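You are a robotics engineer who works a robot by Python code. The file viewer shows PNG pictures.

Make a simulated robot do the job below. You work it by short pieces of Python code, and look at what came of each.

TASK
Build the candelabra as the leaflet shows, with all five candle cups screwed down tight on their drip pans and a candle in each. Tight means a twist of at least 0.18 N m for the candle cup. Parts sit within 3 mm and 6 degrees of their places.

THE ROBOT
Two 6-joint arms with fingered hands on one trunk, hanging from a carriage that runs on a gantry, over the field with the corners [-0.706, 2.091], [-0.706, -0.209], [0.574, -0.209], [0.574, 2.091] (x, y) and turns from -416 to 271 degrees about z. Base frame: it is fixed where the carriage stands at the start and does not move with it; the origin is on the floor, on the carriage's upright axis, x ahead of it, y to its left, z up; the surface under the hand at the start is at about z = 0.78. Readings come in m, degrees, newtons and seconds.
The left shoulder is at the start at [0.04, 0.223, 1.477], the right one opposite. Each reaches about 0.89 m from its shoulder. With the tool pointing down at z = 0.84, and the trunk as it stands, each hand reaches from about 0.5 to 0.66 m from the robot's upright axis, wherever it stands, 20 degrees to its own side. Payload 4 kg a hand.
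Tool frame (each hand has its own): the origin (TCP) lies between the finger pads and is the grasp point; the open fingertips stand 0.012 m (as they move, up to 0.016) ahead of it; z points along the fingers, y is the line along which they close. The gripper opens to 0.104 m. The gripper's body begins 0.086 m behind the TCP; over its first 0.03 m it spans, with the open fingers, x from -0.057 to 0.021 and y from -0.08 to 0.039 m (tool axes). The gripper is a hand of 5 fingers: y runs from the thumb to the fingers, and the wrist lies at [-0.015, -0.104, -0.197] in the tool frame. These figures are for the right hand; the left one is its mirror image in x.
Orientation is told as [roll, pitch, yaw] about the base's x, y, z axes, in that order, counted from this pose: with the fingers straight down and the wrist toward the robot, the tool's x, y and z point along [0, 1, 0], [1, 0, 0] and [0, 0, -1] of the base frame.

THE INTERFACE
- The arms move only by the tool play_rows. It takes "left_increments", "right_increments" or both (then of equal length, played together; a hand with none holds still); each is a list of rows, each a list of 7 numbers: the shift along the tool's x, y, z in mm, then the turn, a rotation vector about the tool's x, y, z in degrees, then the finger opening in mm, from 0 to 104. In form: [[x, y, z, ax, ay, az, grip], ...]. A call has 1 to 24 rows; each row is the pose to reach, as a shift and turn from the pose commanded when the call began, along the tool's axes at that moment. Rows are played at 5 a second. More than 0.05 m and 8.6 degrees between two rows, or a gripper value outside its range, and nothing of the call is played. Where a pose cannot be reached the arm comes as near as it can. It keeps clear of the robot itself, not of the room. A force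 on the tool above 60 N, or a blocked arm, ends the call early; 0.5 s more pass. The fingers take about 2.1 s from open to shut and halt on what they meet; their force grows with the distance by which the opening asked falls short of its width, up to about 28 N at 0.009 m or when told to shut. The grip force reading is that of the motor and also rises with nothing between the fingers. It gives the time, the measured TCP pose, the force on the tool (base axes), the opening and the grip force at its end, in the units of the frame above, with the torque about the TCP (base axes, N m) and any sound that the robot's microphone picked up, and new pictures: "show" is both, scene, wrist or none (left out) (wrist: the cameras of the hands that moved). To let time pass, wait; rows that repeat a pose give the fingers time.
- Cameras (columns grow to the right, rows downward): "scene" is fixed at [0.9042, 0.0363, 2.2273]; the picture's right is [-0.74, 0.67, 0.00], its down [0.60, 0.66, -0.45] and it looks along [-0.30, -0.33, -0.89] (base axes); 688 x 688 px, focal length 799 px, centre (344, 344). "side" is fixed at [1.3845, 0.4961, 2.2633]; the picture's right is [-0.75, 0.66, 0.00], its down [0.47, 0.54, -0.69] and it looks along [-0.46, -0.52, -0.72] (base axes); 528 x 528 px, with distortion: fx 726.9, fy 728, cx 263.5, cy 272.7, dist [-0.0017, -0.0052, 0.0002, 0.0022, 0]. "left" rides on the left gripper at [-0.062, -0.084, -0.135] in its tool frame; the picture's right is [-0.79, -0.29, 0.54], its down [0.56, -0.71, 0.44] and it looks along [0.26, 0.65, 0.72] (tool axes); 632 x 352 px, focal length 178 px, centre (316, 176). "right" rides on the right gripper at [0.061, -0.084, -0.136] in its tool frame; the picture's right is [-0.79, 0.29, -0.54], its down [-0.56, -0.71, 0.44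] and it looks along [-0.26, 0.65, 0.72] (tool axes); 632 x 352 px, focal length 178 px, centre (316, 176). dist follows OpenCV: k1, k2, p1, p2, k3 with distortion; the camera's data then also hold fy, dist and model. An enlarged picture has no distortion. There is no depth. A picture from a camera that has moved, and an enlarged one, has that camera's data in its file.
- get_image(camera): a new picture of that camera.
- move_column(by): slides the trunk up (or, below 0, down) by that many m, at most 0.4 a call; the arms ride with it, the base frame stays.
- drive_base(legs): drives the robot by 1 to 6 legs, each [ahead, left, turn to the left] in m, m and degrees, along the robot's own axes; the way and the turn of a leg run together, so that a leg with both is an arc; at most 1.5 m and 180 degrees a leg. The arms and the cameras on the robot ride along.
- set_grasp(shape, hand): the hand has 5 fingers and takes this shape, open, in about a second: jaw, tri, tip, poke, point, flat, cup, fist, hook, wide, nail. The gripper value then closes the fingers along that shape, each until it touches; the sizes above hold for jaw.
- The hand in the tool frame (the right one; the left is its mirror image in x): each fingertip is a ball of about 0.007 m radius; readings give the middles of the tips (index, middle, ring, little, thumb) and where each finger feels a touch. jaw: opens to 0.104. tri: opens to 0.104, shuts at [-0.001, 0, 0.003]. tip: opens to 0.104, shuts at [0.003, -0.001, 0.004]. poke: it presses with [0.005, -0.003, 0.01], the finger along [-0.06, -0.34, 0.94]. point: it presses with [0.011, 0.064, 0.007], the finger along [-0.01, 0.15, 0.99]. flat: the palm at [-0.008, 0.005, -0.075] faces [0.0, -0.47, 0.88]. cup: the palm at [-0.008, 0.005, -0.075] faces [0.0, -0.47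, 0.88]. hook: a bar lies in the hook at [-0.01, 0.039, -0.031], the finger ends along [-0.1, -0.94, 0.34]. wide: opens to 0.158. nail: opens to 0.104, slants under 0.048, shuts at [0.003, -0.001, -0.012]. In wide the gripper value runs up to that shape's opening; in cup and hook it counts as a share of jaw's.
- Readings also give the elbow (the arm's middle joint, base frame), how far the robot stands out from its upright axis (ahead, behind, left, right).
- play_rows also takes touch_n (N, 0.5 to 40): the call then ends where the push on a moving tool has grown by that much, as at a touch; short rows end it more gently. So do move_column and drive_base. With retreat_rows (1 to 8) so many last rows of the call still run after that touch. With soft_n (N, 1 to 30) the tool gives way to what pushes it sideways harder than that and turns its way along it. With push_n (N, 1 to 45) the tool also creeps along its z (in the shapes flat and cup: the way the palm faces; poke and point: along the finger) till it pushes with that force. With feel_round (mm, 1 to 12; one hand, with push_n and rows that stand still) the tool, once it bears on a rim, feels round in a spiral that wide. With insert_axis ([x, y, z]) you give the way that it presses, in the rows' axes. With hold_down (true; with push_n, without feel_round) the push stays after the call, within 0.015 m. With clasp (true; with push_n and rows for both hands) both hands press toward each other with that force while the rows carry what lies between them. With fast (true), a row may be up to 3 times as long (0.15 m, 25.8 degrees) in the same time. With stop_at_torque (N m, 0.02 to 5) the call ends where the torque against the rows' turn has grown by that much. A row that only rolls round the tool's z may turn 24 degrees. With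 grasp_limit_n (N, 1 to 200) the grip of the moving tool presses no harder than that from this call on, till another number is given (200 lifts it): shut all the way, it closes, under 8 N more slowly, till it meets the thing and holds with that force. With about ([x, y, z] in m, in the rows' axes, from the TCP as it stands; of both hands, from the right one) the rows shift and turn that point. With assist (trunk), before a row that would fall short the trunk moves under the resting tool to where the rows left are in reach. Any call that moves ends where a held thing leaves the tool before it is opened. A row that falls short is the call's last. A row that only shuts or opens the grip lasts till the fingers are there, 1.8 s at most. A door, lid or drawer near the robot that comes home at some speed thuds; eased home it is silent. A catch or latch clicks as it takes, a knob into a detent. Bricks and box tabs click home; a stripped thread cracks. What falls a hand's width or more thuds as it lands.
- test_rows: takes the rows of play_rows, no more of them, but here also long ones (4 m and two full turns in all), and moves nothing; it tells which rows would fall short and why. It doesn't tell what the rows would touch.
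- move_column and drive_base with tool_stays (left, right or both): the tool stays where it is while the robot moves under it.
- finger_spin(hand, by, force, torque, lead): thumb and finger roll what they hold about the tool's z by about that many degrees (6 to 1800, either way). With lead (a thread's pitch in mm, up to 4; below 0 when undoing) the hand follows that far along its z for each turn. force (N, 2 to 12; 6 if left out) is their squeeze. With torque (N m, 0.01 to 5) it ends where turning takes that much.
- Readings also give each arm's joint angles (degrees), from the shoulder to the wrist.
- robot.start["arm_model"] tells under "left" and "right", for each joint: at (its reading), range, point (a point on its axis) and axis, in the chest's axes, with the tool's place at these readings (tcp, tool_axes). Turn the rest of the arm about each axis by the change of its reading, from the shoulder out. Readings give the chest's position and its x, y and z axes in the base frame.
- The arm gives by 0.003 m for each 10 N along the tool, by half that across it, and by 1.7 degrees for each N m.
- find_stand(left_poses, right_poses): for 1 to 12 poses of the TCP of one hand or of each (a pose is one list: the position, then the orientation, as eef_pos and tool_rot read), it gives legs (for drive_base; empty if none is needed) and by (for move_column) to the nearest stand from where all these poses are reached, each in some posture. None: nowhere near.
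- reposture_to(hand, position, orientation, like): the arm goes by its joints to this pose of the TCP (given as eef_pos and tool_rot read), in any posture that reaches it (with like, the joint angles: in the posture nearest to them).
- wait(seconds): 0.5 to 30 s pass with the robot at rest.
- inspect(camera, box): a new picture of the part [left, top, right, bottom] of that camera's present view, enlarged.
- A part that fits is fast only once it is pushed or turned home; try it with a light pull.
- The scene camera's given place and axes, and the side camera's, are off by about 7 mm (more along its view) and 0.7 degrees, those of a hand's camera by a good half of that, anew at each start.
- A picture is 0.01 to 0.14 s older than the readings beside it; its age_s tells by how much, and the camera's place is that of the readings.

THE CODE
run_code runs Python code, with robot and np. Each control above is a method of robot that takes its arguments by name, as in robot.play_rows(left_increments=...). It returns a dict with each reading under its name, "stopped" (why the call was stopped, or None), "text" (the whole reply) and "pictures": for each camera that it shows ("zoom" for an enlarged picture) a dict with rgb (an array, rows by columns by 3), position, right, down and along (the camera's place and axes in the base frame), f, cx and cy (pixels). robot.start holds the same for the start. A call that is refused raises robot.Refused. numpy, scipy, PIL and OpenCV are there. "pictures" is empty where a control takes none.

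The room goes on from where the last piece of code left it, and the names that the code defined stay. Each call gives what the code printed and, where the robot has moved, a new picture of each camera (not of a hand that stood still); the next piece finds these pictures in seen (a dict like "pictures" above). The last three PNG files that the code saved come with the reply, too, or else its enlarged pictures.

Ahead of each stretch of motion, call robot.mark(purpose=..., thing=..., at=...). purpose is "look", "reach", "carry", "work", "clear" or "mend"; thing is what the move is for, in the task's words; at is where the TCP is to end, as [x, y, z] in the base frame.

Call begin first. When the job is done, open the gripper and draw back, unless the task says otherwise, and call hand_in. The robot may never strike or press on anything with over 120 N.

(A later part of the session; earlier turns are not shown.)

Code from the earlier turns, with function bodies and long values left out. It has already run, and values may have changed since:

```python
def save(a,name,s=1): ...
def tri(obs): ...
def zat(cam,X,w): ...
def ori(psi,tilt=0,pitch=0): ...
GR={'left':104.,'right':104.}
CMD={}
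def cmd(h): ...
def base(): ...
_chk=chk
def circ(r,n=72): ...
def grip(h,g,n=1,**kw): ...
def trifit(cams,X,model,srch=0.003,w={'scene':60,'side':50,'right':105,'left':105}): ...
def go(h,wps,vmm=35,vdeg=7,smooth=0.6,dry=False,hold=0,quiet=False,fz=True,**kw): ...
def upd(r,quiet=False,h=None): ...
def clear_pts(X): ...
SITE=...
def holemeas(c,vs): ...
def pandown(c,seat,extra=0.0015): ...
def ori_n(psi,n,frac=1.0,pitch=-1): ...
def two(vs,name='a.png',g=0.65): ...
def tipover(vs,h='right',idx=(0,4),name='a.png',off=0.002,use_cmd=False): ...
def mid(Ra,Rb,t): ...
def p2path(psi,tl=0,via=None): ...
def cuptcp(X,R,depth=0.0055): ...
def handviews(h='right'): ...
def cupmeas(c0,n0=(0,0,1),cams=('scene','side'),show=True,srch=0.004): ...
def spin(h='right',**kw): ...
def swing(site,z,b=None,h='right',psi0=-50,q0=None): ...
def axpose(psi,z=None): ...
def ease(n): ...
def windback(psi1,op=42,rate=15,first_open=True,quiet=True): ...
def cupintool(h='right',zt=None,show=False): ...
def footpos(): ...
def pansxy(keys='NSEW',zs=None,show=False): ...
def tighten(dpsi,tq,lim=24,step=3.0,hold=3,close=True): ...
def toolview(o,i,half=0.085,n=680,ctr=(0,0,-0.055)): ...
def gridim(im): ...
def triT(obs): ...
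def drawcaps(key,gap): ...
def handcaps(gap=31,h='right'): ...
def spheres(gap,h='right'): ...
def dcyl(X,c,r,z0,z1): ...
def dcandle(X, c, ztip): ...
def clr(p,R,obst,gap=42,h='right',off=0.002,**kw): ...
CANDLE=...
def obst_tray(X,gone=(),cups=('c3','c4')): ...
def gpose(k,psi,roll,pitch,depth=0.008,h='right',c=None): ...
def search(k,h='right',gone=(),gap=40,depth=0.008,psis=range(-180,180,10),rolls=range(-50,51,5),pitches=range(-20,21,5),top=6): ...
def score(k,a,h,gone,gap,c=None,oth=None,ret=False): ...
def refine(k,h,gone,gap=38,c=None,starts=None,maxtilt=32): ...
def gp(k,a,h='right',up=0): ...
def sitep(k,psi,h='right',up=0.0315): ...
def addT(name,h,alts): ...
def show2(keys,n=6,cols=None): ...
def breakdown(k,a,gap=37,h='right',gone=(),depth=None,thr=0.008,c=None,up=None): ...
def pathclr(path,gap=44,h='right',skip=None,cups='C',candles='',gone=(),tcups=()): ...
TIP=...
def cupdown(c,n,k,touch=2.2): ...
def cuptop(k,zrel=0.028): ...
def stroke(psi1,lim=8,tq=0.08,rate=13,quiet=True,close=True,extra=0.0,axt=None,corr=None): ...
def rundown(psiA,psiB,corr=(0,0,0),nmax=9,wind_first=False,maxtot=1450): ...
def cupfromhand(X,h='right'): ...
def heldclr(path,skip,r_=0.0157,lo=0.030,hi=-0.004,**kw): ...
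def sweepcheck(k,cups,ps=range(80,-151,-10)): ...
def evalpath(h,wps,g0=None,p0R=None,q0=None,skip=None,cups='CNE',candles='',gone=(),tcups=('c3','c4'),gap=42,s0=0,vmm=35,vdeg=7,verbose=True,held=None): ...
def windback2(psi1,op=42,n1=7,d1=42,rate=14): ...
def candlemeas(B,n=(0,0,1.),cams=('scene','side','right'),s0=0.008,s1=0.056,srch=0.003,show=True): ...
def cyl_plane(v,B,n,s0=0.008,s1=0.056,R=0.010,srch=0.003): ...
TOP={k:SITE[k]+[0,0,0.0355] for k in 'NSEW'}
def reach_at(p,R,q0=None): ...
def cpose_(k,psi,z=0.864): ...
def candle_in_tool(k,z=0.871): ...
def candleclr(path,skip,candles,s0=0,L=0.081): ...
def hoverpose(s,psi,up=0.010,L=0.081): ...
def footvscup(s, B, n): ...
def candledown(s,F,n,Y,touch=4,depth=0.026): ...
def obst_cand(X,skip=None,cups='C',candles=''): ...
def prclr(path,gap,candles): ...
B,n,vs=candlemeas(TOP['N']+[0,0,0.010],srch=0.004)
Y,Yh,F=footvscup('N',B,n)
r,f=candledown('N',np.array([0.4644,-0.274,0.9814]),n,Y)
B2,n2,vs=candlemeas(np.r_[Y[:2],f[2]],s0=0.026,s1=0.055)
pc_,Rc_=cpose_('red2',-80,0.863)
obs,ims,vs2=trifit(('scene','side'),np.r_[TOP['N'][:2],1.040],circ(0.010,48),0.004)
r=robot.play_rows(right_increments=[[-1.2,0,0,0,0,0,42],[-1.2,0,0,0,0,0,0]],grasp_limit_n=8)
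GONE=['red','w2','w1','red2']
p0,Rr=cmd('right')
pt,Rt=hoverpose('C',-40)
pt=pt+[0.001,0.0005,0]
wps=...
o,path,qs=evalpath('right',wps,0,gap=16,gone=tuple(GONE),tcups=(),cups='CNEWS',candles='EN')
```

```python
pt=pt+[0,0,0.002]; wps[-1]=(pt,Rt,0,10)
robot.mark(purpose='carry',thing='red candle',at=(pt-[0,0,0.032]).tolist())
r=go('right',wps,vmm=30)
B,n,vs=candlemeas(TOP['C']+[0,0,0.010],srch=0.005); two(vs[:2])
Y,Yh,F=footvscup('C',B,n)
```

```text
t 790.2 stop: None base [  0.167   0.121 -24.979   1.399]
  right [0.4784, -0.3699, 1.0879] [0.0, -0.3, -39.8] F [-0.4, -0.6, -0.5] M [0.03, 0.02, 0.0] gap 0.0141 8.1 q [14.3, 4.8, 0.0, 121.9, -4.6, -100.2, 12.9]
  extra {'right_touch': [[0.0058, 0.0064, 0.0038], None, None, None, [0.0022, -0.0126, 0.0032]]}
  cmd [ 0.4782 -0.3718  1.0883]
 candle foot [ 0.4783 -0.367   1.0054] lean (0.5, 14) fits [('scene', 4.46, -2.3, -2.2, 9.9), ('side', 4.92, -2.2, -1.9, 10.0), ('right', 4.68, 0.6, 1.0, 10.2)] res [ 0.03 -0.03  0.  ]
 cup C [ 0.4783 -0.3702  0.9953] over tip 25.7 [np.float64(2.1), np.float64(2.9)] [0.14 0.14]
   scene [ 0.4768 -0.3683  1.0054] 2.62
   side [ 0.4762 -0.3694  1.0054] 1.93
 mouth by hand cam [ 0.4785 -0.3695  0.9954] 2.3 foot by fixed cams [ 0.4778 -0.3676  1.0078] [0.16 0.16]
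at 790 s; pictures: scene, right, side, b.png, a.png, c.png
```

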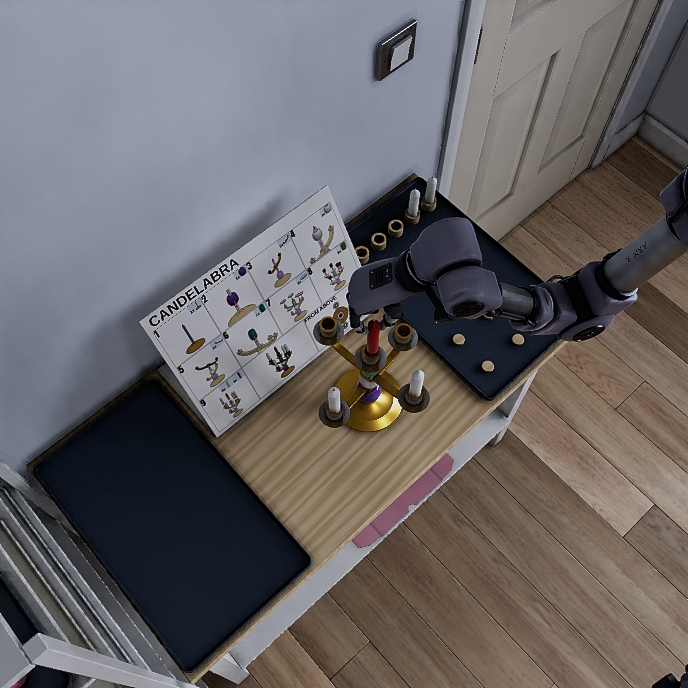

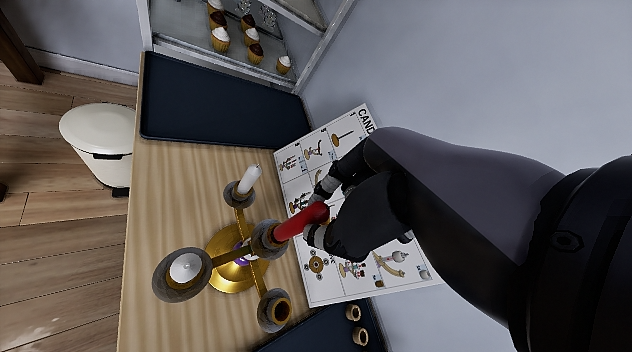

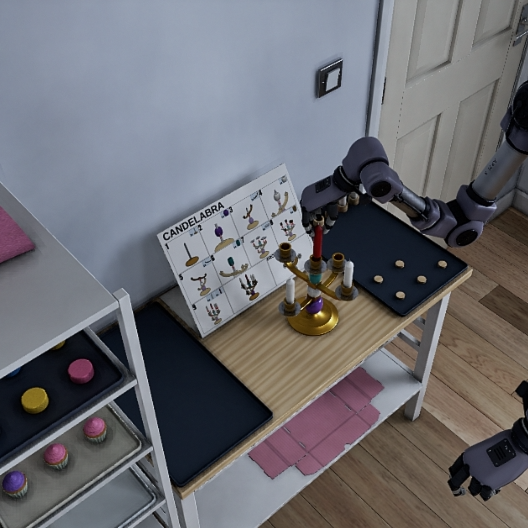

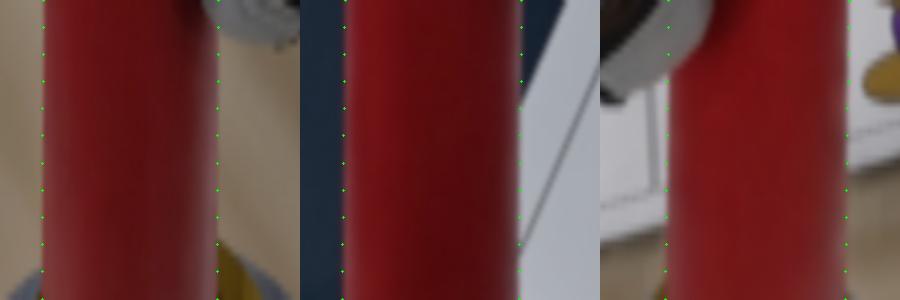

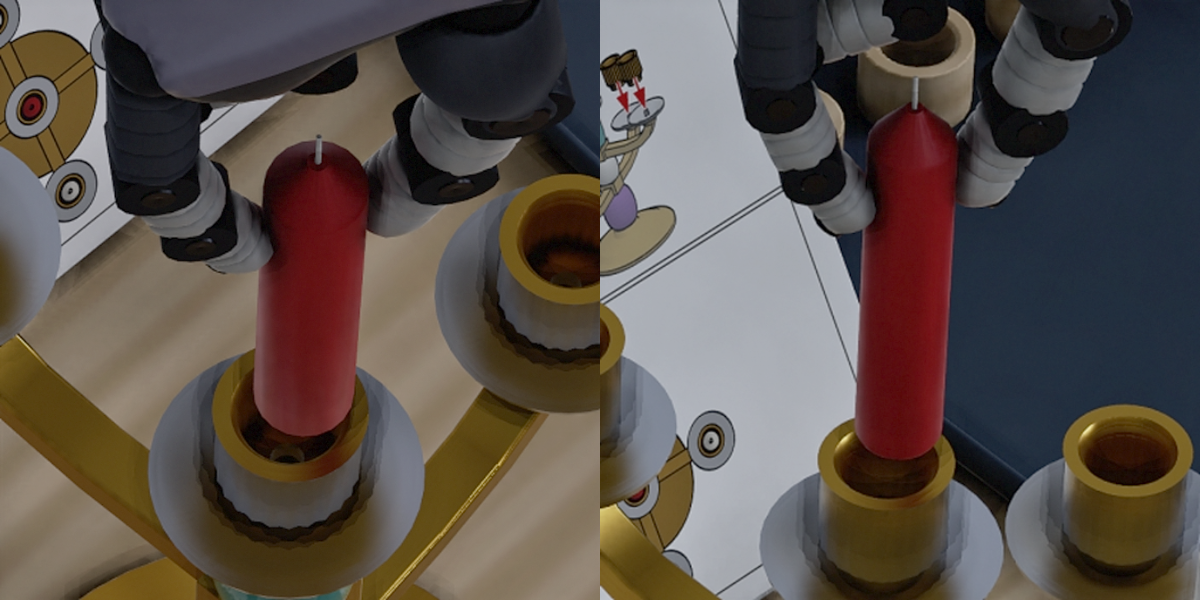

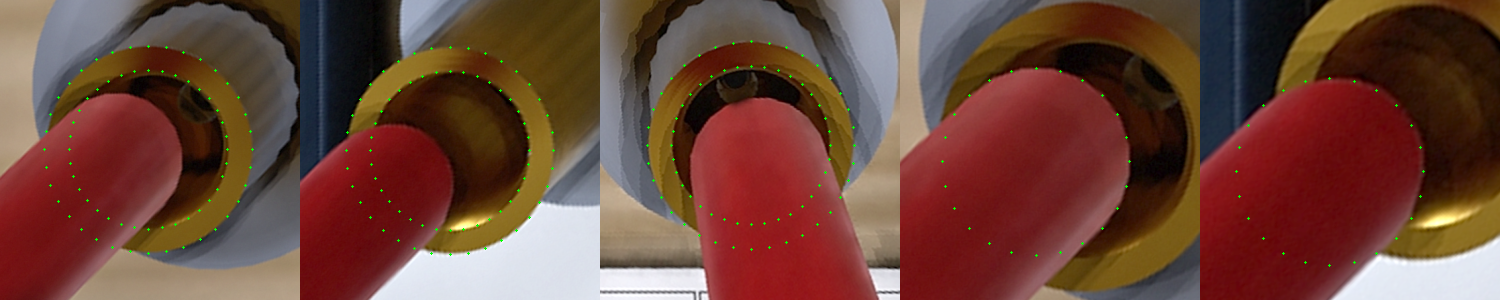

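```python
r,f=candledown('C',np.array([0.478,-0.3674,1.0078]),n,Y)
B2,n2,vs=candlemeas(np.r_[Y[:2],f[2]],s0=0.026,s1=0.055); two(vs[:2])
CANDLE.pop('red2'); GONE=['red','w2','w1']
p0,Rr=cmd('right'); pc_,Rc_=cpose_('w4',-143); pc_[:2]+=[-0.001,0.0]
for w in [(0.23,-0.585,0.95,-112),(0.22,-0.61,0.94,-122),(0.24,-0.59,0.94,-125)]:
    wps=[(p0+[0,0,0.02],Rr,42,10),(p0+[0,0,0.05],Rr,42,16),(np.array([0.42,-0.42,1.10]),ori(-58),42),(np.array([0.32,-0.51,1.02]),ori(-85),42),(np.array(w[:3]),ori(w[3]),42),(pc_+[0.02,-0.004,0.052],Rc_,42),(pc_+[0,0,0.036],Rc_,42,16),(pc_,Rc_,42,8)]
    o,path,qs=evalpath('right',wps,42,gap=42,gone=tuple(GONE),tcups=(),cups='CNEWS',candles='ENC',vmm=38); prclr(path,42,'ENC'); print(_chk('right',path,base(),None,False)[0],qs[:,1].max())
```

```text
t 793.0 stop: stopped in row 11 (right hand): the force on the tool changed by as much as was asked; the commanded pose now lies on the row's line, as far along as the tool got base [  0.167   0.121 -24.979   1.399]
  right [0.4778, -0.375, 1.0544] [0.5, -0.5, -40.0] F [0.0, 0.0, 0.8] M [-0.01, -0.02, -0.02] gap 0.0147 8.2 q [10.4, 5.9, 0.0, 119.3, -3.4, -93.2, 14.6]
  extra {'right_touch': [[0.0059, 0.006, 0.0041], None, None, None, [0.0011, -0.0132, 0.0031]]}
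  cmd [ 0.4779 -0.3747  1.0544]
 foot depth by command 21.4 mm [0.0066, 0.0119, 0.0037] [-0.0012, -0.0179, 0.0027]
 candle foot [ 0.4789 -0.3697  0.9739] lean (0.9, -63) fits [('scene', 4.48, 0.4, 0.9, 9.9), ('side', 4.95, 0.6, 1.0, 9.9), ('right', 4.16, 0.8, 0.9, 10.0)] res [ 0.15 -0.15 -0.  ]
{'n': 27, 'm': 10, 'step': np.float64(9.8), 'travel': 370, 'cand': (np.float64(6.7), 'candleC', 'tDist'), 'tray': (np.float64(6.0), 'w4', 'mMid'), 'arm': {'wall': 0.097, 'leaf': 0.123, 'cand': 0.106}}
 cand [(7, 'C'), (7, 'C'), (10, 'C'), (16, 'C'), (23, 'C'), (35, 'C'), (57, 'C'), (79, 'C'), (104, 'C'), (118, 'C'), (116, 'C'), (123, 'C'), (137, 'C'), (156, 'C'), (179, 'S'), (194, 'S'), (217, 'S'), (239, 'W'), (256, 'W'), (269, 'W'), (274, 'W'), (273, 'W'), (270, 'W'), (266, 'W'), (262, 'W'), (259, 'W'), (258, 'W')]
 tray [(219, 'leaf'), (223, 'leaf'), (228, 'leaf'), (235, 'leaf'), (236, 'leaf'), (225, 'leaf'), (210, 'leaf'), (186, 'leaf'), (156, 'leaf'), (126, 'leaf'), (97, 'leaf'), (69, 'leaf'), (51, 'leaf'), (56, 'leaf'), (79, 'leaf'), (71, 'wall'), (60, 'w3'), (34, 'w3'), (30, 'w3'), (19, 'w3'), (18, 'w4'), (15, 'w4'), (11, 'w4'), (7, 'w4'), (7, 'w4'), (7, 'w4'), (6, 'w4')]
[20, 19, 17, 14, 12, 11, 10, 11, 14, 17, 20, 22, 24, 25, 26, 27, 27, 28, 30, 31, 33, 35, 35, 35, 35, 36, 36] 61.13945096636993
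{'n': 28, 'm': 10, 'step': np.float64(9.7), 'travel': 374, 'cand': (np.float64(6.7), 'candleC', 'tDist'), 'tray': (np.float64(6.0), 'w4', 'mMid'), 'arm': {'wall': 0.097, 'leaf': 0.102, 'cand': 0.098}}
 cand [(7, 'C'), (7, 'C'), (10, 'C'), (16, 'C'), (23, 'C'), (33, 'C'), (55, 'C'), (76, 'C'), (100, 'C'), (119, 'C'), (115, 'C'), (120, 'C'), (131, 'C'), (146, 'C'), (166, 'C'), (179, 'S'), (192, 'S'), (216, 'S'), (239, 'W'), (256, 'W'), (270, 'W'), (274, 'W'), (273, 'W'), (269, 'W'), (265, 'W'), (262, 'W'), (259, 'W'), (258, 'W')]
 tray [(219, 'leaf'), (222, 'leaf'), (228, 'leaf'), (234, 'leaf'), (236, 'leaf'), (226, 'leaf'), (212, 'leaf'), (189, 'leaf'), (160, 'leaf'), (131, 'leaf'), (102, 'leaf'), (75, 'leaf'), (53, 'leaf'), (47, 'leaf'), (59, 'leaf'), (70, 'wall'), (55, 'wall'), (50, 'wall'), (37, 'w3'), (27, 'w3'), (18, 'w3'), (18, 'w4'), (15, 'w4'), (11, 'w4'), (7, 'w4'), (7, 'w4'), (7, 'w4'), (6, 'w4')]
[20, 19, 17, 14, 12, 11, 10, 11, 14, 17, 20, 22, 23, 23, 23, 24, 24, 25, 26, 28, 31, 34, 35, 35, 35, 35, 36, 36] 61.06331278943357
{'n': 29, 'm': 10, 'step': np.float64(9.7), 'travel': 386, 'cand': (np.float64(6.7), 'candleC', 'tDist'), 'tray': (np.float64(6.0), 'w4', 'mMid'), 'arm': {'wall': 0.097, 'leaf': 0.102, 'cand': 0.08}}
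 cand [(7, 'C'), (7, 'C'), (10, 'C'), (16, 'C'), (23, 'C'), (33, 'C'), (55, 'C'), (76, 'C'), (101, 'C'), (119, 'C'), (115, 'C'), (118, 'C'), (124, 'C'), (134, 'C'), (147, 'C'), (162, 'S'), (167, 'S'), (183, 'S'), (211, 'S'), (233, 'W'), (254, 'W'), (269, 'W'), (274, 'W'), (273, 'W'), (269, 'W'), (265, 'W'), (262, 'W'), (259, 'W'), (258, 'W')]
 tray [(219, 'leaf'), (222, 'leaf'), (228, 'leaf'), (234, 'leaf'), (236, 'leaf'), (226, 'leaf'), (212, 'leaf'), (189, 'leaf'), (160, 'leaf'), (131, 'leaf'), (102, 'leaf'), (76, 'leaf'), (57, 'leaf'), (47, 'leaf'), (49, 'leaf'), (60, 'leaf'), (64, 'leaf'), (69, 'wall'), (60, 'w3'), (32, 'w3'), (28, 'w3'), (18, 'w3'), (18, 'w4'), (15, 'w4'), (11, 'w4'), (7, 'w4'), (7, 'w4'), (7, 'w4'), (6, 'w4')]
[20, 19, 17, 14, 12, 11, 10, 11, 14, 17, 20, 21, 21, 21, 20, 20, 19, 20, 21, 24, 27, 31, 34, 35, 35, 35, 35, 36, 36] 61.06498866545828
at 793 s; pictures: scene, right, side, b.png, a.png
```

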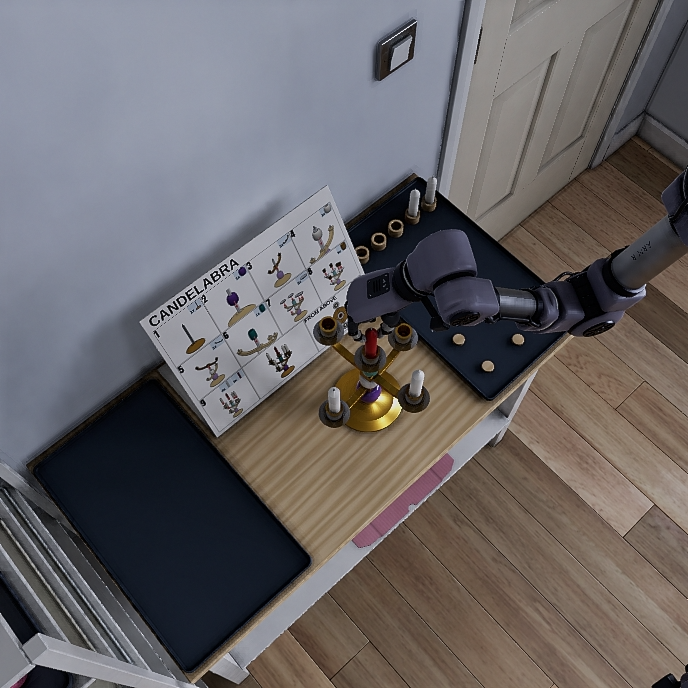

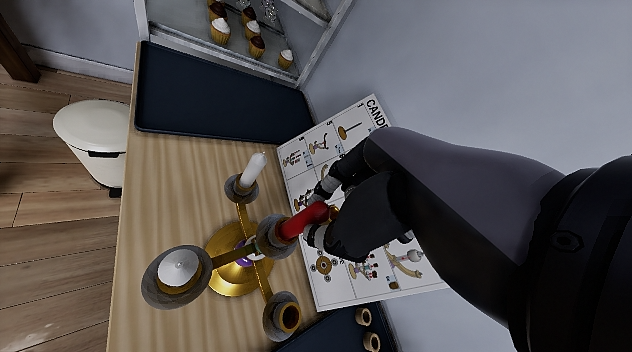

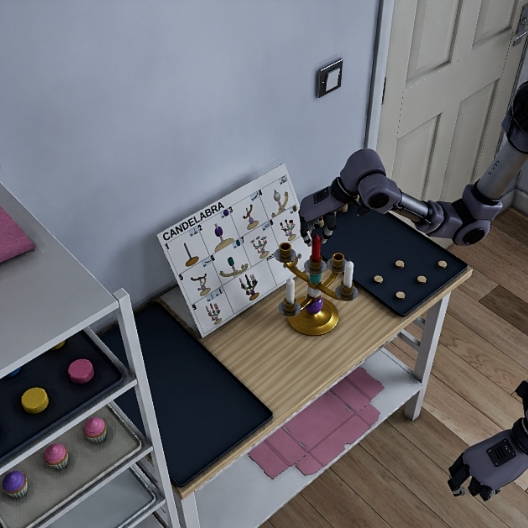

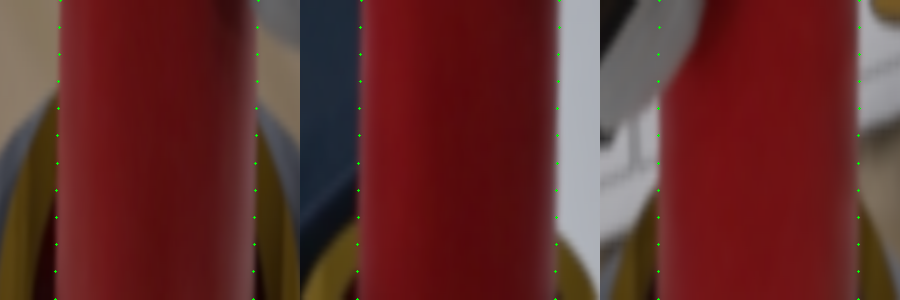

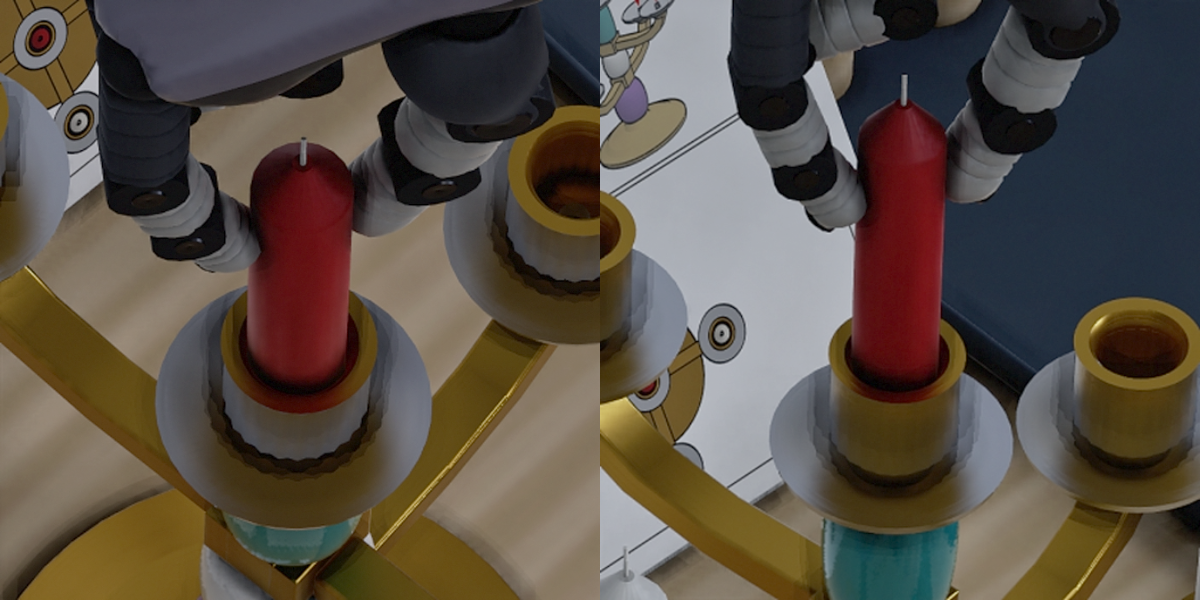

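```python
PLACED='ENC'
if '_cp0' not in globals(): _cp0=clear_pts
def clear_pts(X):
    d=_cp0(X)
    for k in PLACED: d['cand']=np.minimum(d['cand'],dcyl(X,SITE[k],0.011,SITE[k][2],SITE[k][2]+0.123))
    return d
w=(0.23,-0.585,0.95,-112)
wps=[(p0+[0,0,0.02],Rr,42,10),(p0+[0,0,0.05],Rr,42,16),(np.array([0.42,-0.42,1.10]),ori(-58),42),(np.array([0.32,-0.51,1.02]),ori(-85),42),(np.array(w[:3]),ori(w[3]),42),(pc_+[0.02,-0.004,0.052],Rc_,42),(pc_+[0,0,0.036],Rc_,42,16),(pc_,Rc_,42,8)]
o,path,qs=evalpath('right',wps,42,gap=42,gone=tuple(GONE),tcups=(),cups='CNEWS',candles='ENC',vmm=38)
assert o['m']>5 and o['arm']['cand']>0.025
robot.mark(purpose='clear',thing='red candle',at=(p0+[0,0,0.05]).tolist())
r=grip('right',42,grasp_limit_n=200)
robot.mark(purpose='reach',thing='white candle',at=pc_.tolist())
r=go('right',wps,vmm=38)
a=candle_in_tool('w4')
obs,ims,vs2=trifit(('scene','side'),np.r_[TOP['C'][:2],1.0637],circ(0.010,48),0.004); print(tri(obs)); save(np.hstack(ims),'c.png')
```

```text
{'n': 27, 'm': 10, 'step': np.float64(9.8), 'travel': 370, 'cand': (np.float64(6.7), 'candleC', 'tDist'), 'tray': (np.float64(6.0), 'w4', 'mMid'), 'arm': {'wall': 0.097, 'leaf': 0.123, 'cand': 0.092}}
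t 794.8 stop: None base [  0.167   0.121 -24.979   1.399]
  right [0.4777, -0.3749, 1.0543] [0.5, -0.5, -40.0] F [-0.07, 0.01, 0.53] M [-0.01, 0.01, 0.03] gap 0.042 0.0 q [10.3, 5.9, 0.0, 119.3, -3.4, -93.2, 14.6]
  tips [[0.0076, 0.0269, 0.0044], [-0.0096, -0.0049, -0.0478], [-0.0265, -0.0072, -0.0556], [-0.0414, -0.0106, -0.0619], [0.0005, -0.0297, 0.0028]]
t 801.1 stop: None base [  0.167   0.121 -24.979   1.399]
  right [0.0663, -0.6141, 0.8625] [0.1, 0.2, -142.9] F [-0.7, -0.6, 0.7] M [-0.03, 0.01, -0.01] gap 0.042 0.0 q [-22.1, 51.3, 0.0, 80.2, 19.7, -78.3, 121.8]
  cmd [ 0.0664 -0.6132  0.8637]
 hand cam [ 0.0697 -0.6143  0.871 ] diff [-0.6 -0.3  0. ] score 2.2
 shoulder in tool [ 2.2 -2.6 -8.5]
   scene [ 0.4789 -0.3697  1.0637] 2.65
   side [ 0.479  -0.3703  1.0637] 2.43
(array([ 0.4793, -0.3696,  1.0643]), array([0.0002, 0.0002]))
at 801 s; pictures: scene, right, side, b.png, c.png
```

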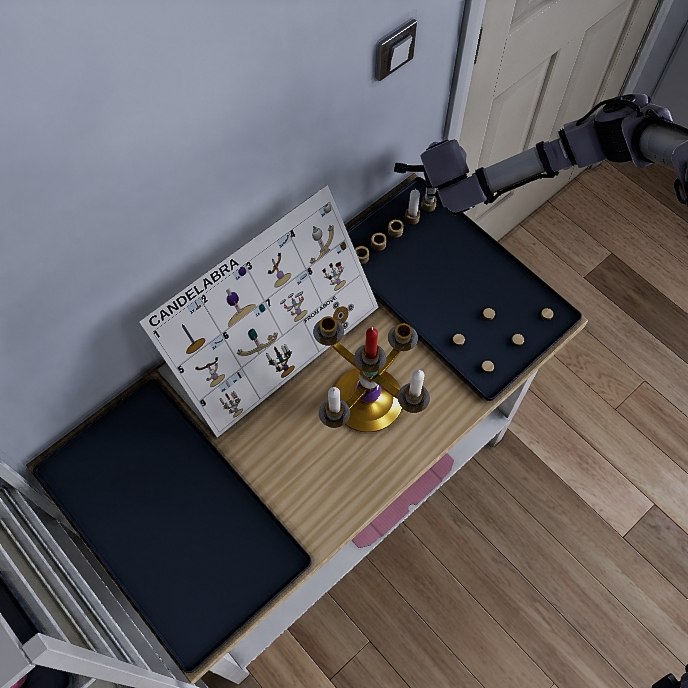

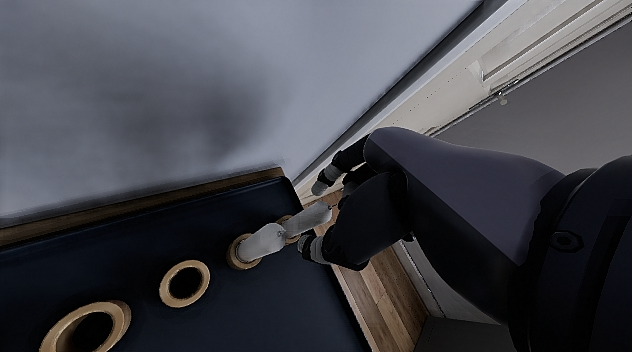

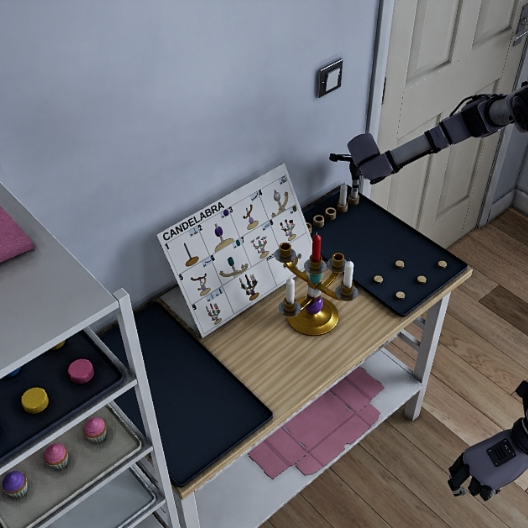

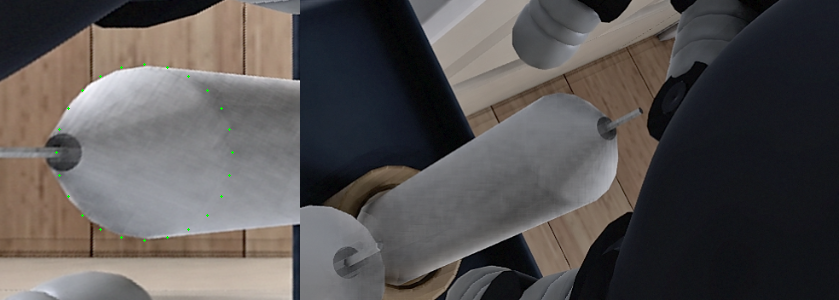

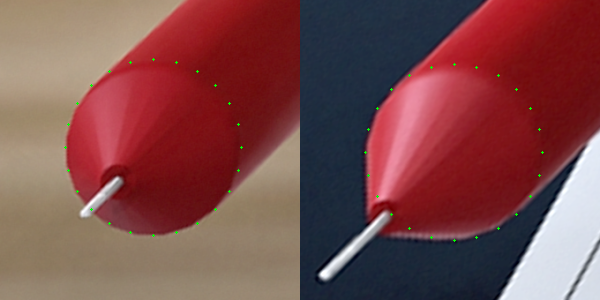

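```python
r=grip('right',0,grasp_limit_n=10)
GONE=['red','w2','w1','w4']; p0,Rr=cmd('right'); TOP['S']=np.array([0.490,-0.4674,0.9712]); pt,Rt=hoverpose('S',-45,L=0.080)
opts={'front':[(p0+[0,0,0.012],Rr,0,6),(p0+[0,0,0.036],Rr,0,14),(np.array([0.085,-0.578,0.903]),ori(-143),0,25),(np.array([0.16,-0.565,0.915]),ori(-128),0),(np.array([0.29,-0.53,1.0]),ori(-88),0),(np.array([0.41,-0.485,1.068]),ori(-58),0),(pt+[-0.02,-0.004,0.014],Rt,0),(pt,Rt,0,10)],
 'behind':[(p0+[0,0,0.012],Rr,0,6),(p0+[0,0,0.036],Rr,0,14),(np.array([0.085,-0.648,0.91]),ori(-141),0,25),(np.array([0.15,-0.648,0.93]),ori(-126),0),(np.array([0.28,-0.555,1.0]),ori(-88),0),(np.array([0.41,-0.485,1.068]),ori(-58),0),(pt+[-0.02,-0.004,0.014],Rt,0),(pt,Rt,0,10)]}
for k,wps in opts.items():
    print(k); o,path,qs=evalpath('right',wps,0,gap=16,gone=tuple(GONE),tcups=(),cups='CNEWS',candles='ENC'); candleclr(path,'S','ENC'); print(_chk('right',path,base(),None,False)[0])
```

```text
t 803.0 stop: None base [  0.167   0.121 -24.979   1.399]
  right [0.0661, -0.6143, 0.8628] [0.2, 0.1, -142.9] F [-0.06, 0.08, 0.02] M [0.03, -0.02, -0.04] gap 0.0138 10.3 q [-22.2, 51.4, 0.0, 80.3, 19.6, -78.3, 121.9]
  extra {'right_touch': [[0.0045, 0.0063, 0.0038], None, None, None, [0.0002, -0.0127, 0.0032]]}
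  tips [[0.0064, 0.01, 0.0035], [-0.0098, -0.0026, -0.0525], [-0.0254, -0.0073, -0.0616], [-0.0414, -0.0094, -0.0661], [-0.0016, -0.0178, 0.0025]]
front
{'n': 24, 'm': 23, 'step': np.float64(9.4), 'travel': 328, 'cand': (np.float64(64.0), 'candleC', 'tProx'), 'tray': (np.float64(19.0), 'w3', 'tProx'), 'arm': {'wall': 0.099, 'leaf': 0.149, 'cand': 0.098}}
 candle clearance [(-22, 'hw4'), (-21, 'hw4'), (-18, 'hw4'), (-7, 'hw4'), (1, 'hw4'), (10, 'hw4'), (18, 'w3'), (30, 'w3'), (39, 'hred'), (56, 'hw2'), (69, 'hw2'), (75, 'leaf'), (58, 'leaf'), (47, 'leaf'), (48, 'leaf'), (63, 'leaf'), (80, 'leaf'), (67, 'panS'), (45, 'cupS'), (20, 'cupS'), (7, 'cupS'), (2, 'cupS'), (-1, 'cupS'), (-3, 'cupS')]
[36, 35, 35, 35, 34, 31, 28, 26, 25, 26, 26, 27, 27, 28, 27, 26, 25, 23, 23, 23, 23, 24, 25, 25]
behind
{'n': 24, 'm': 23, 'step': np.float64(9.5), 'travel': 315, 'cand': (np.float64(64.0), 'candleC', 'tProx'), 'tray': (np.float64(19.0), 'w3', 'tProx'), 'arm': {'wall': 0.07, 'leaf': 0.117, 'cand': 0.098}}
 candle clearance [(-22, 'hw4'), (-21, 'hw4'), (-18, 'hw4'), (-6, 'hw4'), (3, 'hw4'), (15, 'hw4'), (16, 'w3'), (18, 'w3'), (30, 'w3'), (48, 'w3'), (64, 'hw2'), (78, 'hw2'), (55, 'leaf'), (37, 'leaf'), (36, 'leaf'), (54, 'leaf'), (74, 'leaf'), (69, 'panS'), (45, 'cupS'), (20, 'cupS'), (7, 'cupS'), (2, 'cupS'), (-1, 'cupS'), (-3, 'cupS')]
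[36, 35, 35, 35, 34, 34, 34, 34, 34, 34, 34, 34, 34, 32, 29, 28, 26, 24, 23, 23, 23, 24, 25, 25]
at 803 s; pictures: scene, right, side
```

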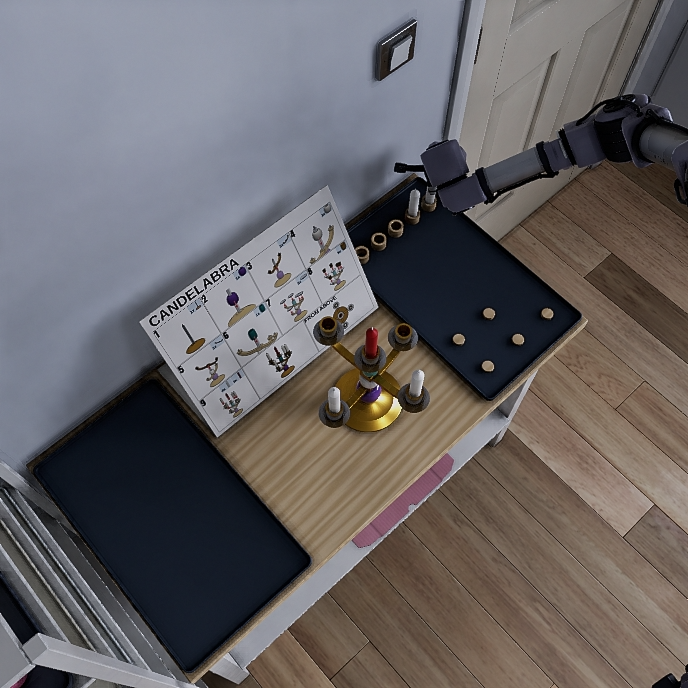

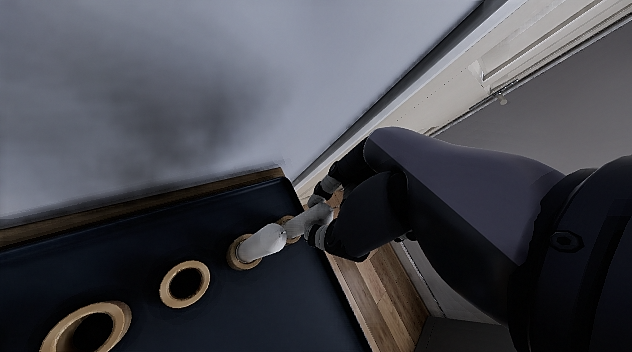

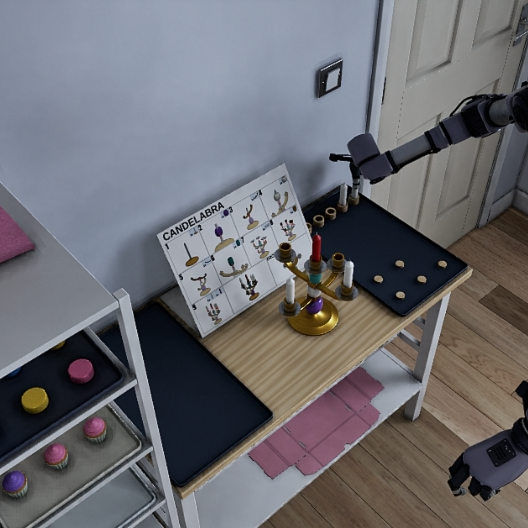

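```python
pt=pt+[0,0,0.001]
wps=[(p0+[0,0,0.012],Rr,0,6),(p0+[0,0,0.044],Rr,0,14),(np.array([0.085,-0.576,0.91]),ori(-143),0,25),(np.array([0.16,-0.565,0.92]),ori(-128),0),(np.array([0.29,-0.53,1.0]),ori(-88),0),(np.array([0.41,-0.485,1.068]),ori(-58),0),(pt+[-0.02,-0.004,0.014],Rt,0),(pt,Rt,0,10)]
o,path,qs=evalpath('right',wps,0,gap=16,gone=tuple(GONE),tcups=(),cups='CNEWS',candles='ENC',vmm=37); candleclr(path,'S','ENC')
assert o['m']>5
robot.mark(purpose='carry',thing='white candle',at=(pt-[0,0,0.032]).tolist())
r=go('right',wps,vmm=37)
B,n,vs=candlemeas(TOP['S']+[0,0,0.010],srch=0.005); two(vs[:2])
TIP['S']=TOP['S']-[0,0,0.026]; Y,Yh,F=footvscup('S',B,n)
```

```text
{'n': 25, 'm': 22, 'step': np.float64(9.3), 'travel': 349, 'cand': (np.float64(64.2), 'candleC', 'tProx'), 'tray': (np.float64(19.0), 'w3', 'tProx'), 'arm': {'wall': 0.099, 'leaf': 0.151, 'cand': 0.099}}
 candle clearance [(-22, 'hw4'), (-22, 'hw4'), (-19, 'hw4'), (-7, 'hw4'), (4, 'hw4'), (11, 'hw4'), (21, 'hw4'), (20, 'w3'), (35, 'w3'), (46, 'hred'), (61, 'hw2'), (74, 'hw2'), (72, 'leaf'), (55, 'leaf'), (46, 'leaf'), (50, 'leaf'), (66, 'leaf'), (82, 'leaf'), (65, 'panS'), (43, 'cupS'), (19, 'cupS'), (8, 'cupS'), (3, 'cupS'), (0, 'cupS'), (-2, 'cupS')]
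t 808.7 stop: None base [  0.167   0.121 -24.979   1.399]
  right [0.4889, -0.4711, 1.0622] [-0.1, 0.0, -45.0] F [0.4, 0.7, 0.4] M [-0.03, -0.01, -0.04] gap 0.0144 10.5 q [17.8, 19.5, 0.0, 106.5, 6.8, -89.3, 21.9]
  extra {'right_touch': [[0.0039, 0.0063, 0.0042], None, None, None, [0.0001, -0.0131, 0.0018]]}
  cmd [ 0.4885 -0.4702  1.0622]
 candle foot [ 0.4873 -0.4678  0.9812] lean (0.5, -82) fits [('scene', 5.65, -2.0, -1.6, 9.8), ('side', 4.21, -1.5, -1.3, 9.8), ('right', 3.04, -2.7, -2.7, 9.9)] res [ 0.2  -0.19 -0.02]
 cup S [ 0.4899 -0.4676  0.971 ] over tip 25.8 [np.float64(2.4), np.float64(3.2)] [0.13 0.13]
   scene [ 0.4865 -0.4685  0.9812] 3.73
   side [ 0.4865 -0.4689  0.9812] 2.38
 mouth by hand cam [ 0.4898 -0.467   0.9712] 2.6 foot by fixed cams [ 0.4869 -0.4683  0.9819] [0.16 0.16]
at 809 s; pictures: scene, right, side, b.png, a.png, c.png
```

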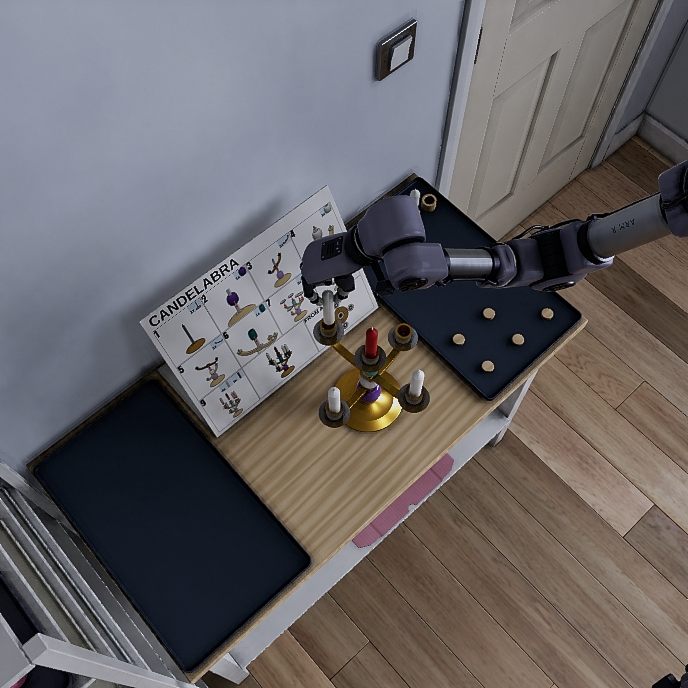

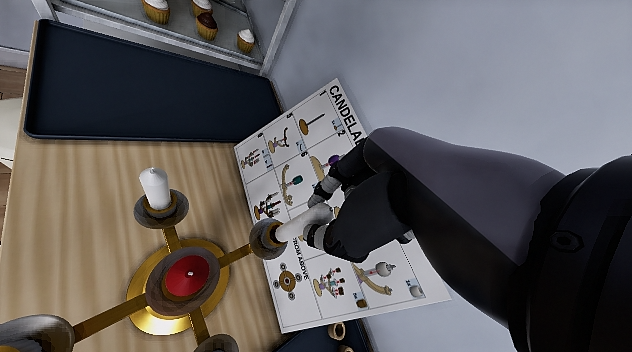

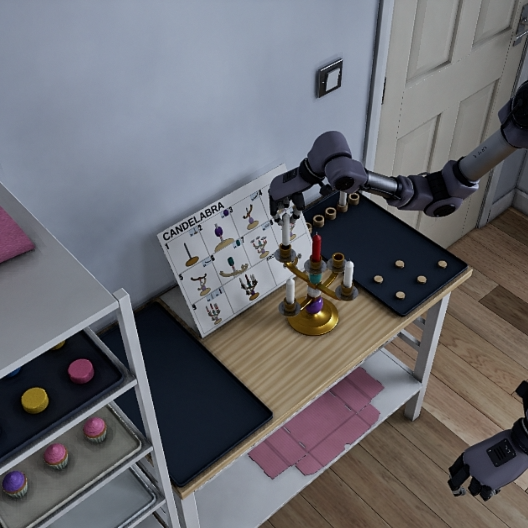

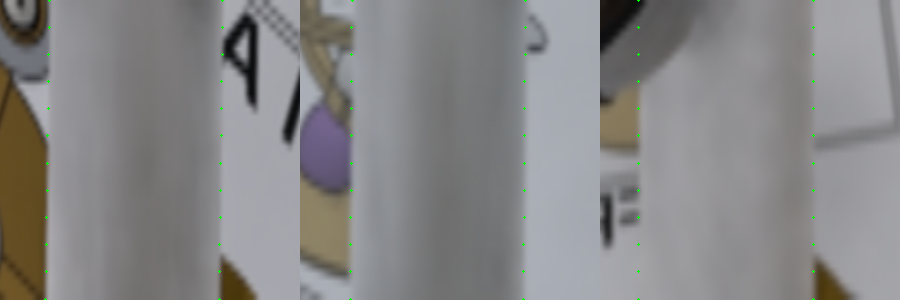

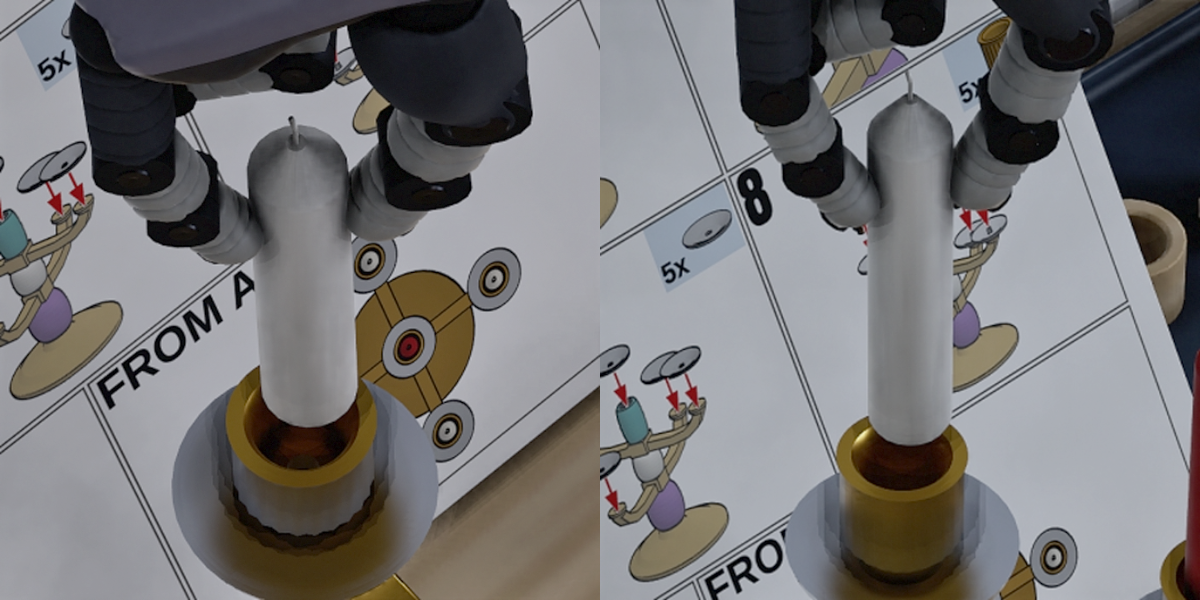

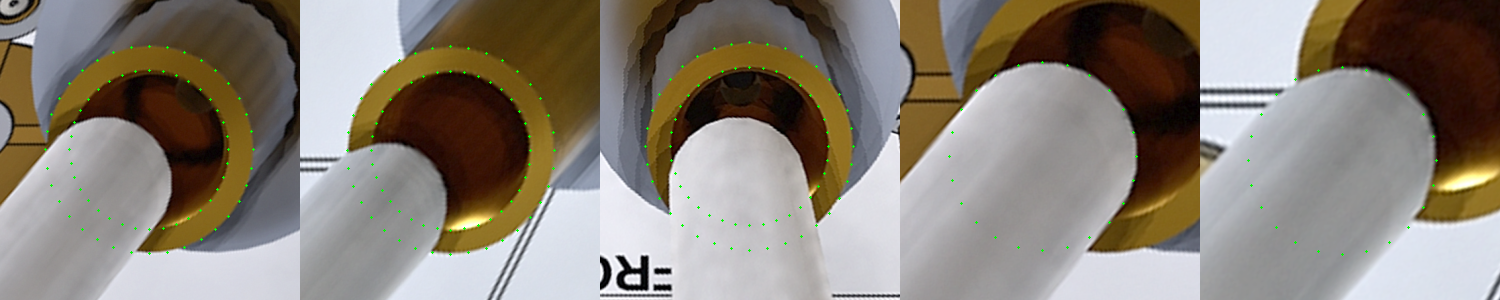

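```python
TOP['S']=Y.copy()
r,f=candledown('S',np.array([0.487,-0.4682,0.9819]),n,Y)
B2,n2,vs=candlemeas(np.r_[Y[:2],f[2]],s0=0.026,s1=0.055); two(vs[:2])
PLACED='ENCS'; p0,Rr=cmd('right'); pc_,Rc_=cpose_('w3',-122); pc_[:2]+=[0,0.0008]
wps=[(p0+[0,0,0.02],Rr,42,10),(p0+[0,0,0.052],Rr,42,16),(np.array([0.43,-0.485,1.08]),ori(-58),42),(np.array([0.30,-0.535,1.0]),ori(-88),42),(pc_+[0.03,0.008,0.056],ori(-119),42),(pc_+[0,0,0.036],Rc_,42,16),(pc_,Rc_,42,8)]
o,path,qs=evalpath('right',wps,42,gap=42,gone=tuple(GONE),tcups=(),cups='CNEWS',candles='ENCS',vmm=38); prclr(path,42,'ENCS'); print(_chk('right',path,base(),None,False)[0],qs[:,1].max())
```

```text
t 811.4 stop: stopped in row 11 (right hand): the force on the tool changed by as much as was asked; the commanded pose now lies on the row's line, as far along as the tool got base [  0.167   0.121 -24.979   1.399]
  right [0.4924, -0.4705, 1.0315] [-0.4, -0.4, -44.9] F [-0.4, -1.1, 1.2] M [0.01, 0.02, 0.0] gap 0.0146 10.0 q [15.6, 17.5, 0.0, 103.3, 4.2, -83.7, 21.3]
  extra {'right_touch': [[0.0055, 0.0061, 0.0037], None, None, None, [0.0014, -0.0128, 0.0033]]}
  cmd [ 0.4913 -0.469   1.0315]
 foot depth by command 19.8 mm [0.0064, 0.01, 0.0035] [0.0008, -0.0183, 0.0018]
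 candle foot [ 0.4905 -0.4676  0.9512] lean (0.6, -43) fits [('scene', 6.52, 0.7, 0.9, 9.8), ('side', 4.48, 0.8, 1.2, 9.8), ('right', 4.16, 0.8, 1.0, 9.9)] res [-0.03  0.03  0.  ]
{'n': 24, 'm': 20, 'step': np.float64(9.6), 'travel': 301, 'cand': (np.float64(6.0), 'candleS', 'mMid'), 'tray': (np.float64(5.9), 'w3', 'mMid'), 'arm': {'wall': 0.112, 'leaf': 0.142, 'cand': 0.073}}
 cand [(6, 'S'), (7, 'S'), (10, 'S'), (16, 'S'), (21, 'S'), (26, 'S'), (50, 'S'), (77, 'S'), (110, 'S'), (117, 'C'), (129, 'C'), (143, 'S'), (156, 'S'), (175, 'S'), (198, 'S'), (223, 'W'), (233, 'W'), (239, 'W'), (241, 'W'), (238, 'W'), (235, 'W'), (232, 'W'), (230, 'W'), (229, 'W')]
 tray [(127, 'leaf'), (131, 'leaf'), (137, 'leaf'), (144, 'leaf'), (148, 'leaf'), (144, 'leaf'), (132, 'leaf'), (113, 'leaf'), (93, 'leaf'), (72, 'leaf'), (53, 'leaf'), (50, 'leaf'), (71, 'leaf'), (84, 'wall'), (66, 'w3'), (36, 'w3'), (20, 'w3'), (16, 'w3'), (17, 'w3'), (12, 'w3'), (9, 'w3'), (8, 'w3'), (7, 'w3'), (6, 'w3')]
[30, 28, 27, 24, 22, 20, 20, 22, 23, 25, 27, 29, 31, 34, 36, 38, 37, 37, 37, 39, 41, 42, 43, 43] 58.28342364128033
at 811 s; pictures: scene, right, side, b.png, a.png
```

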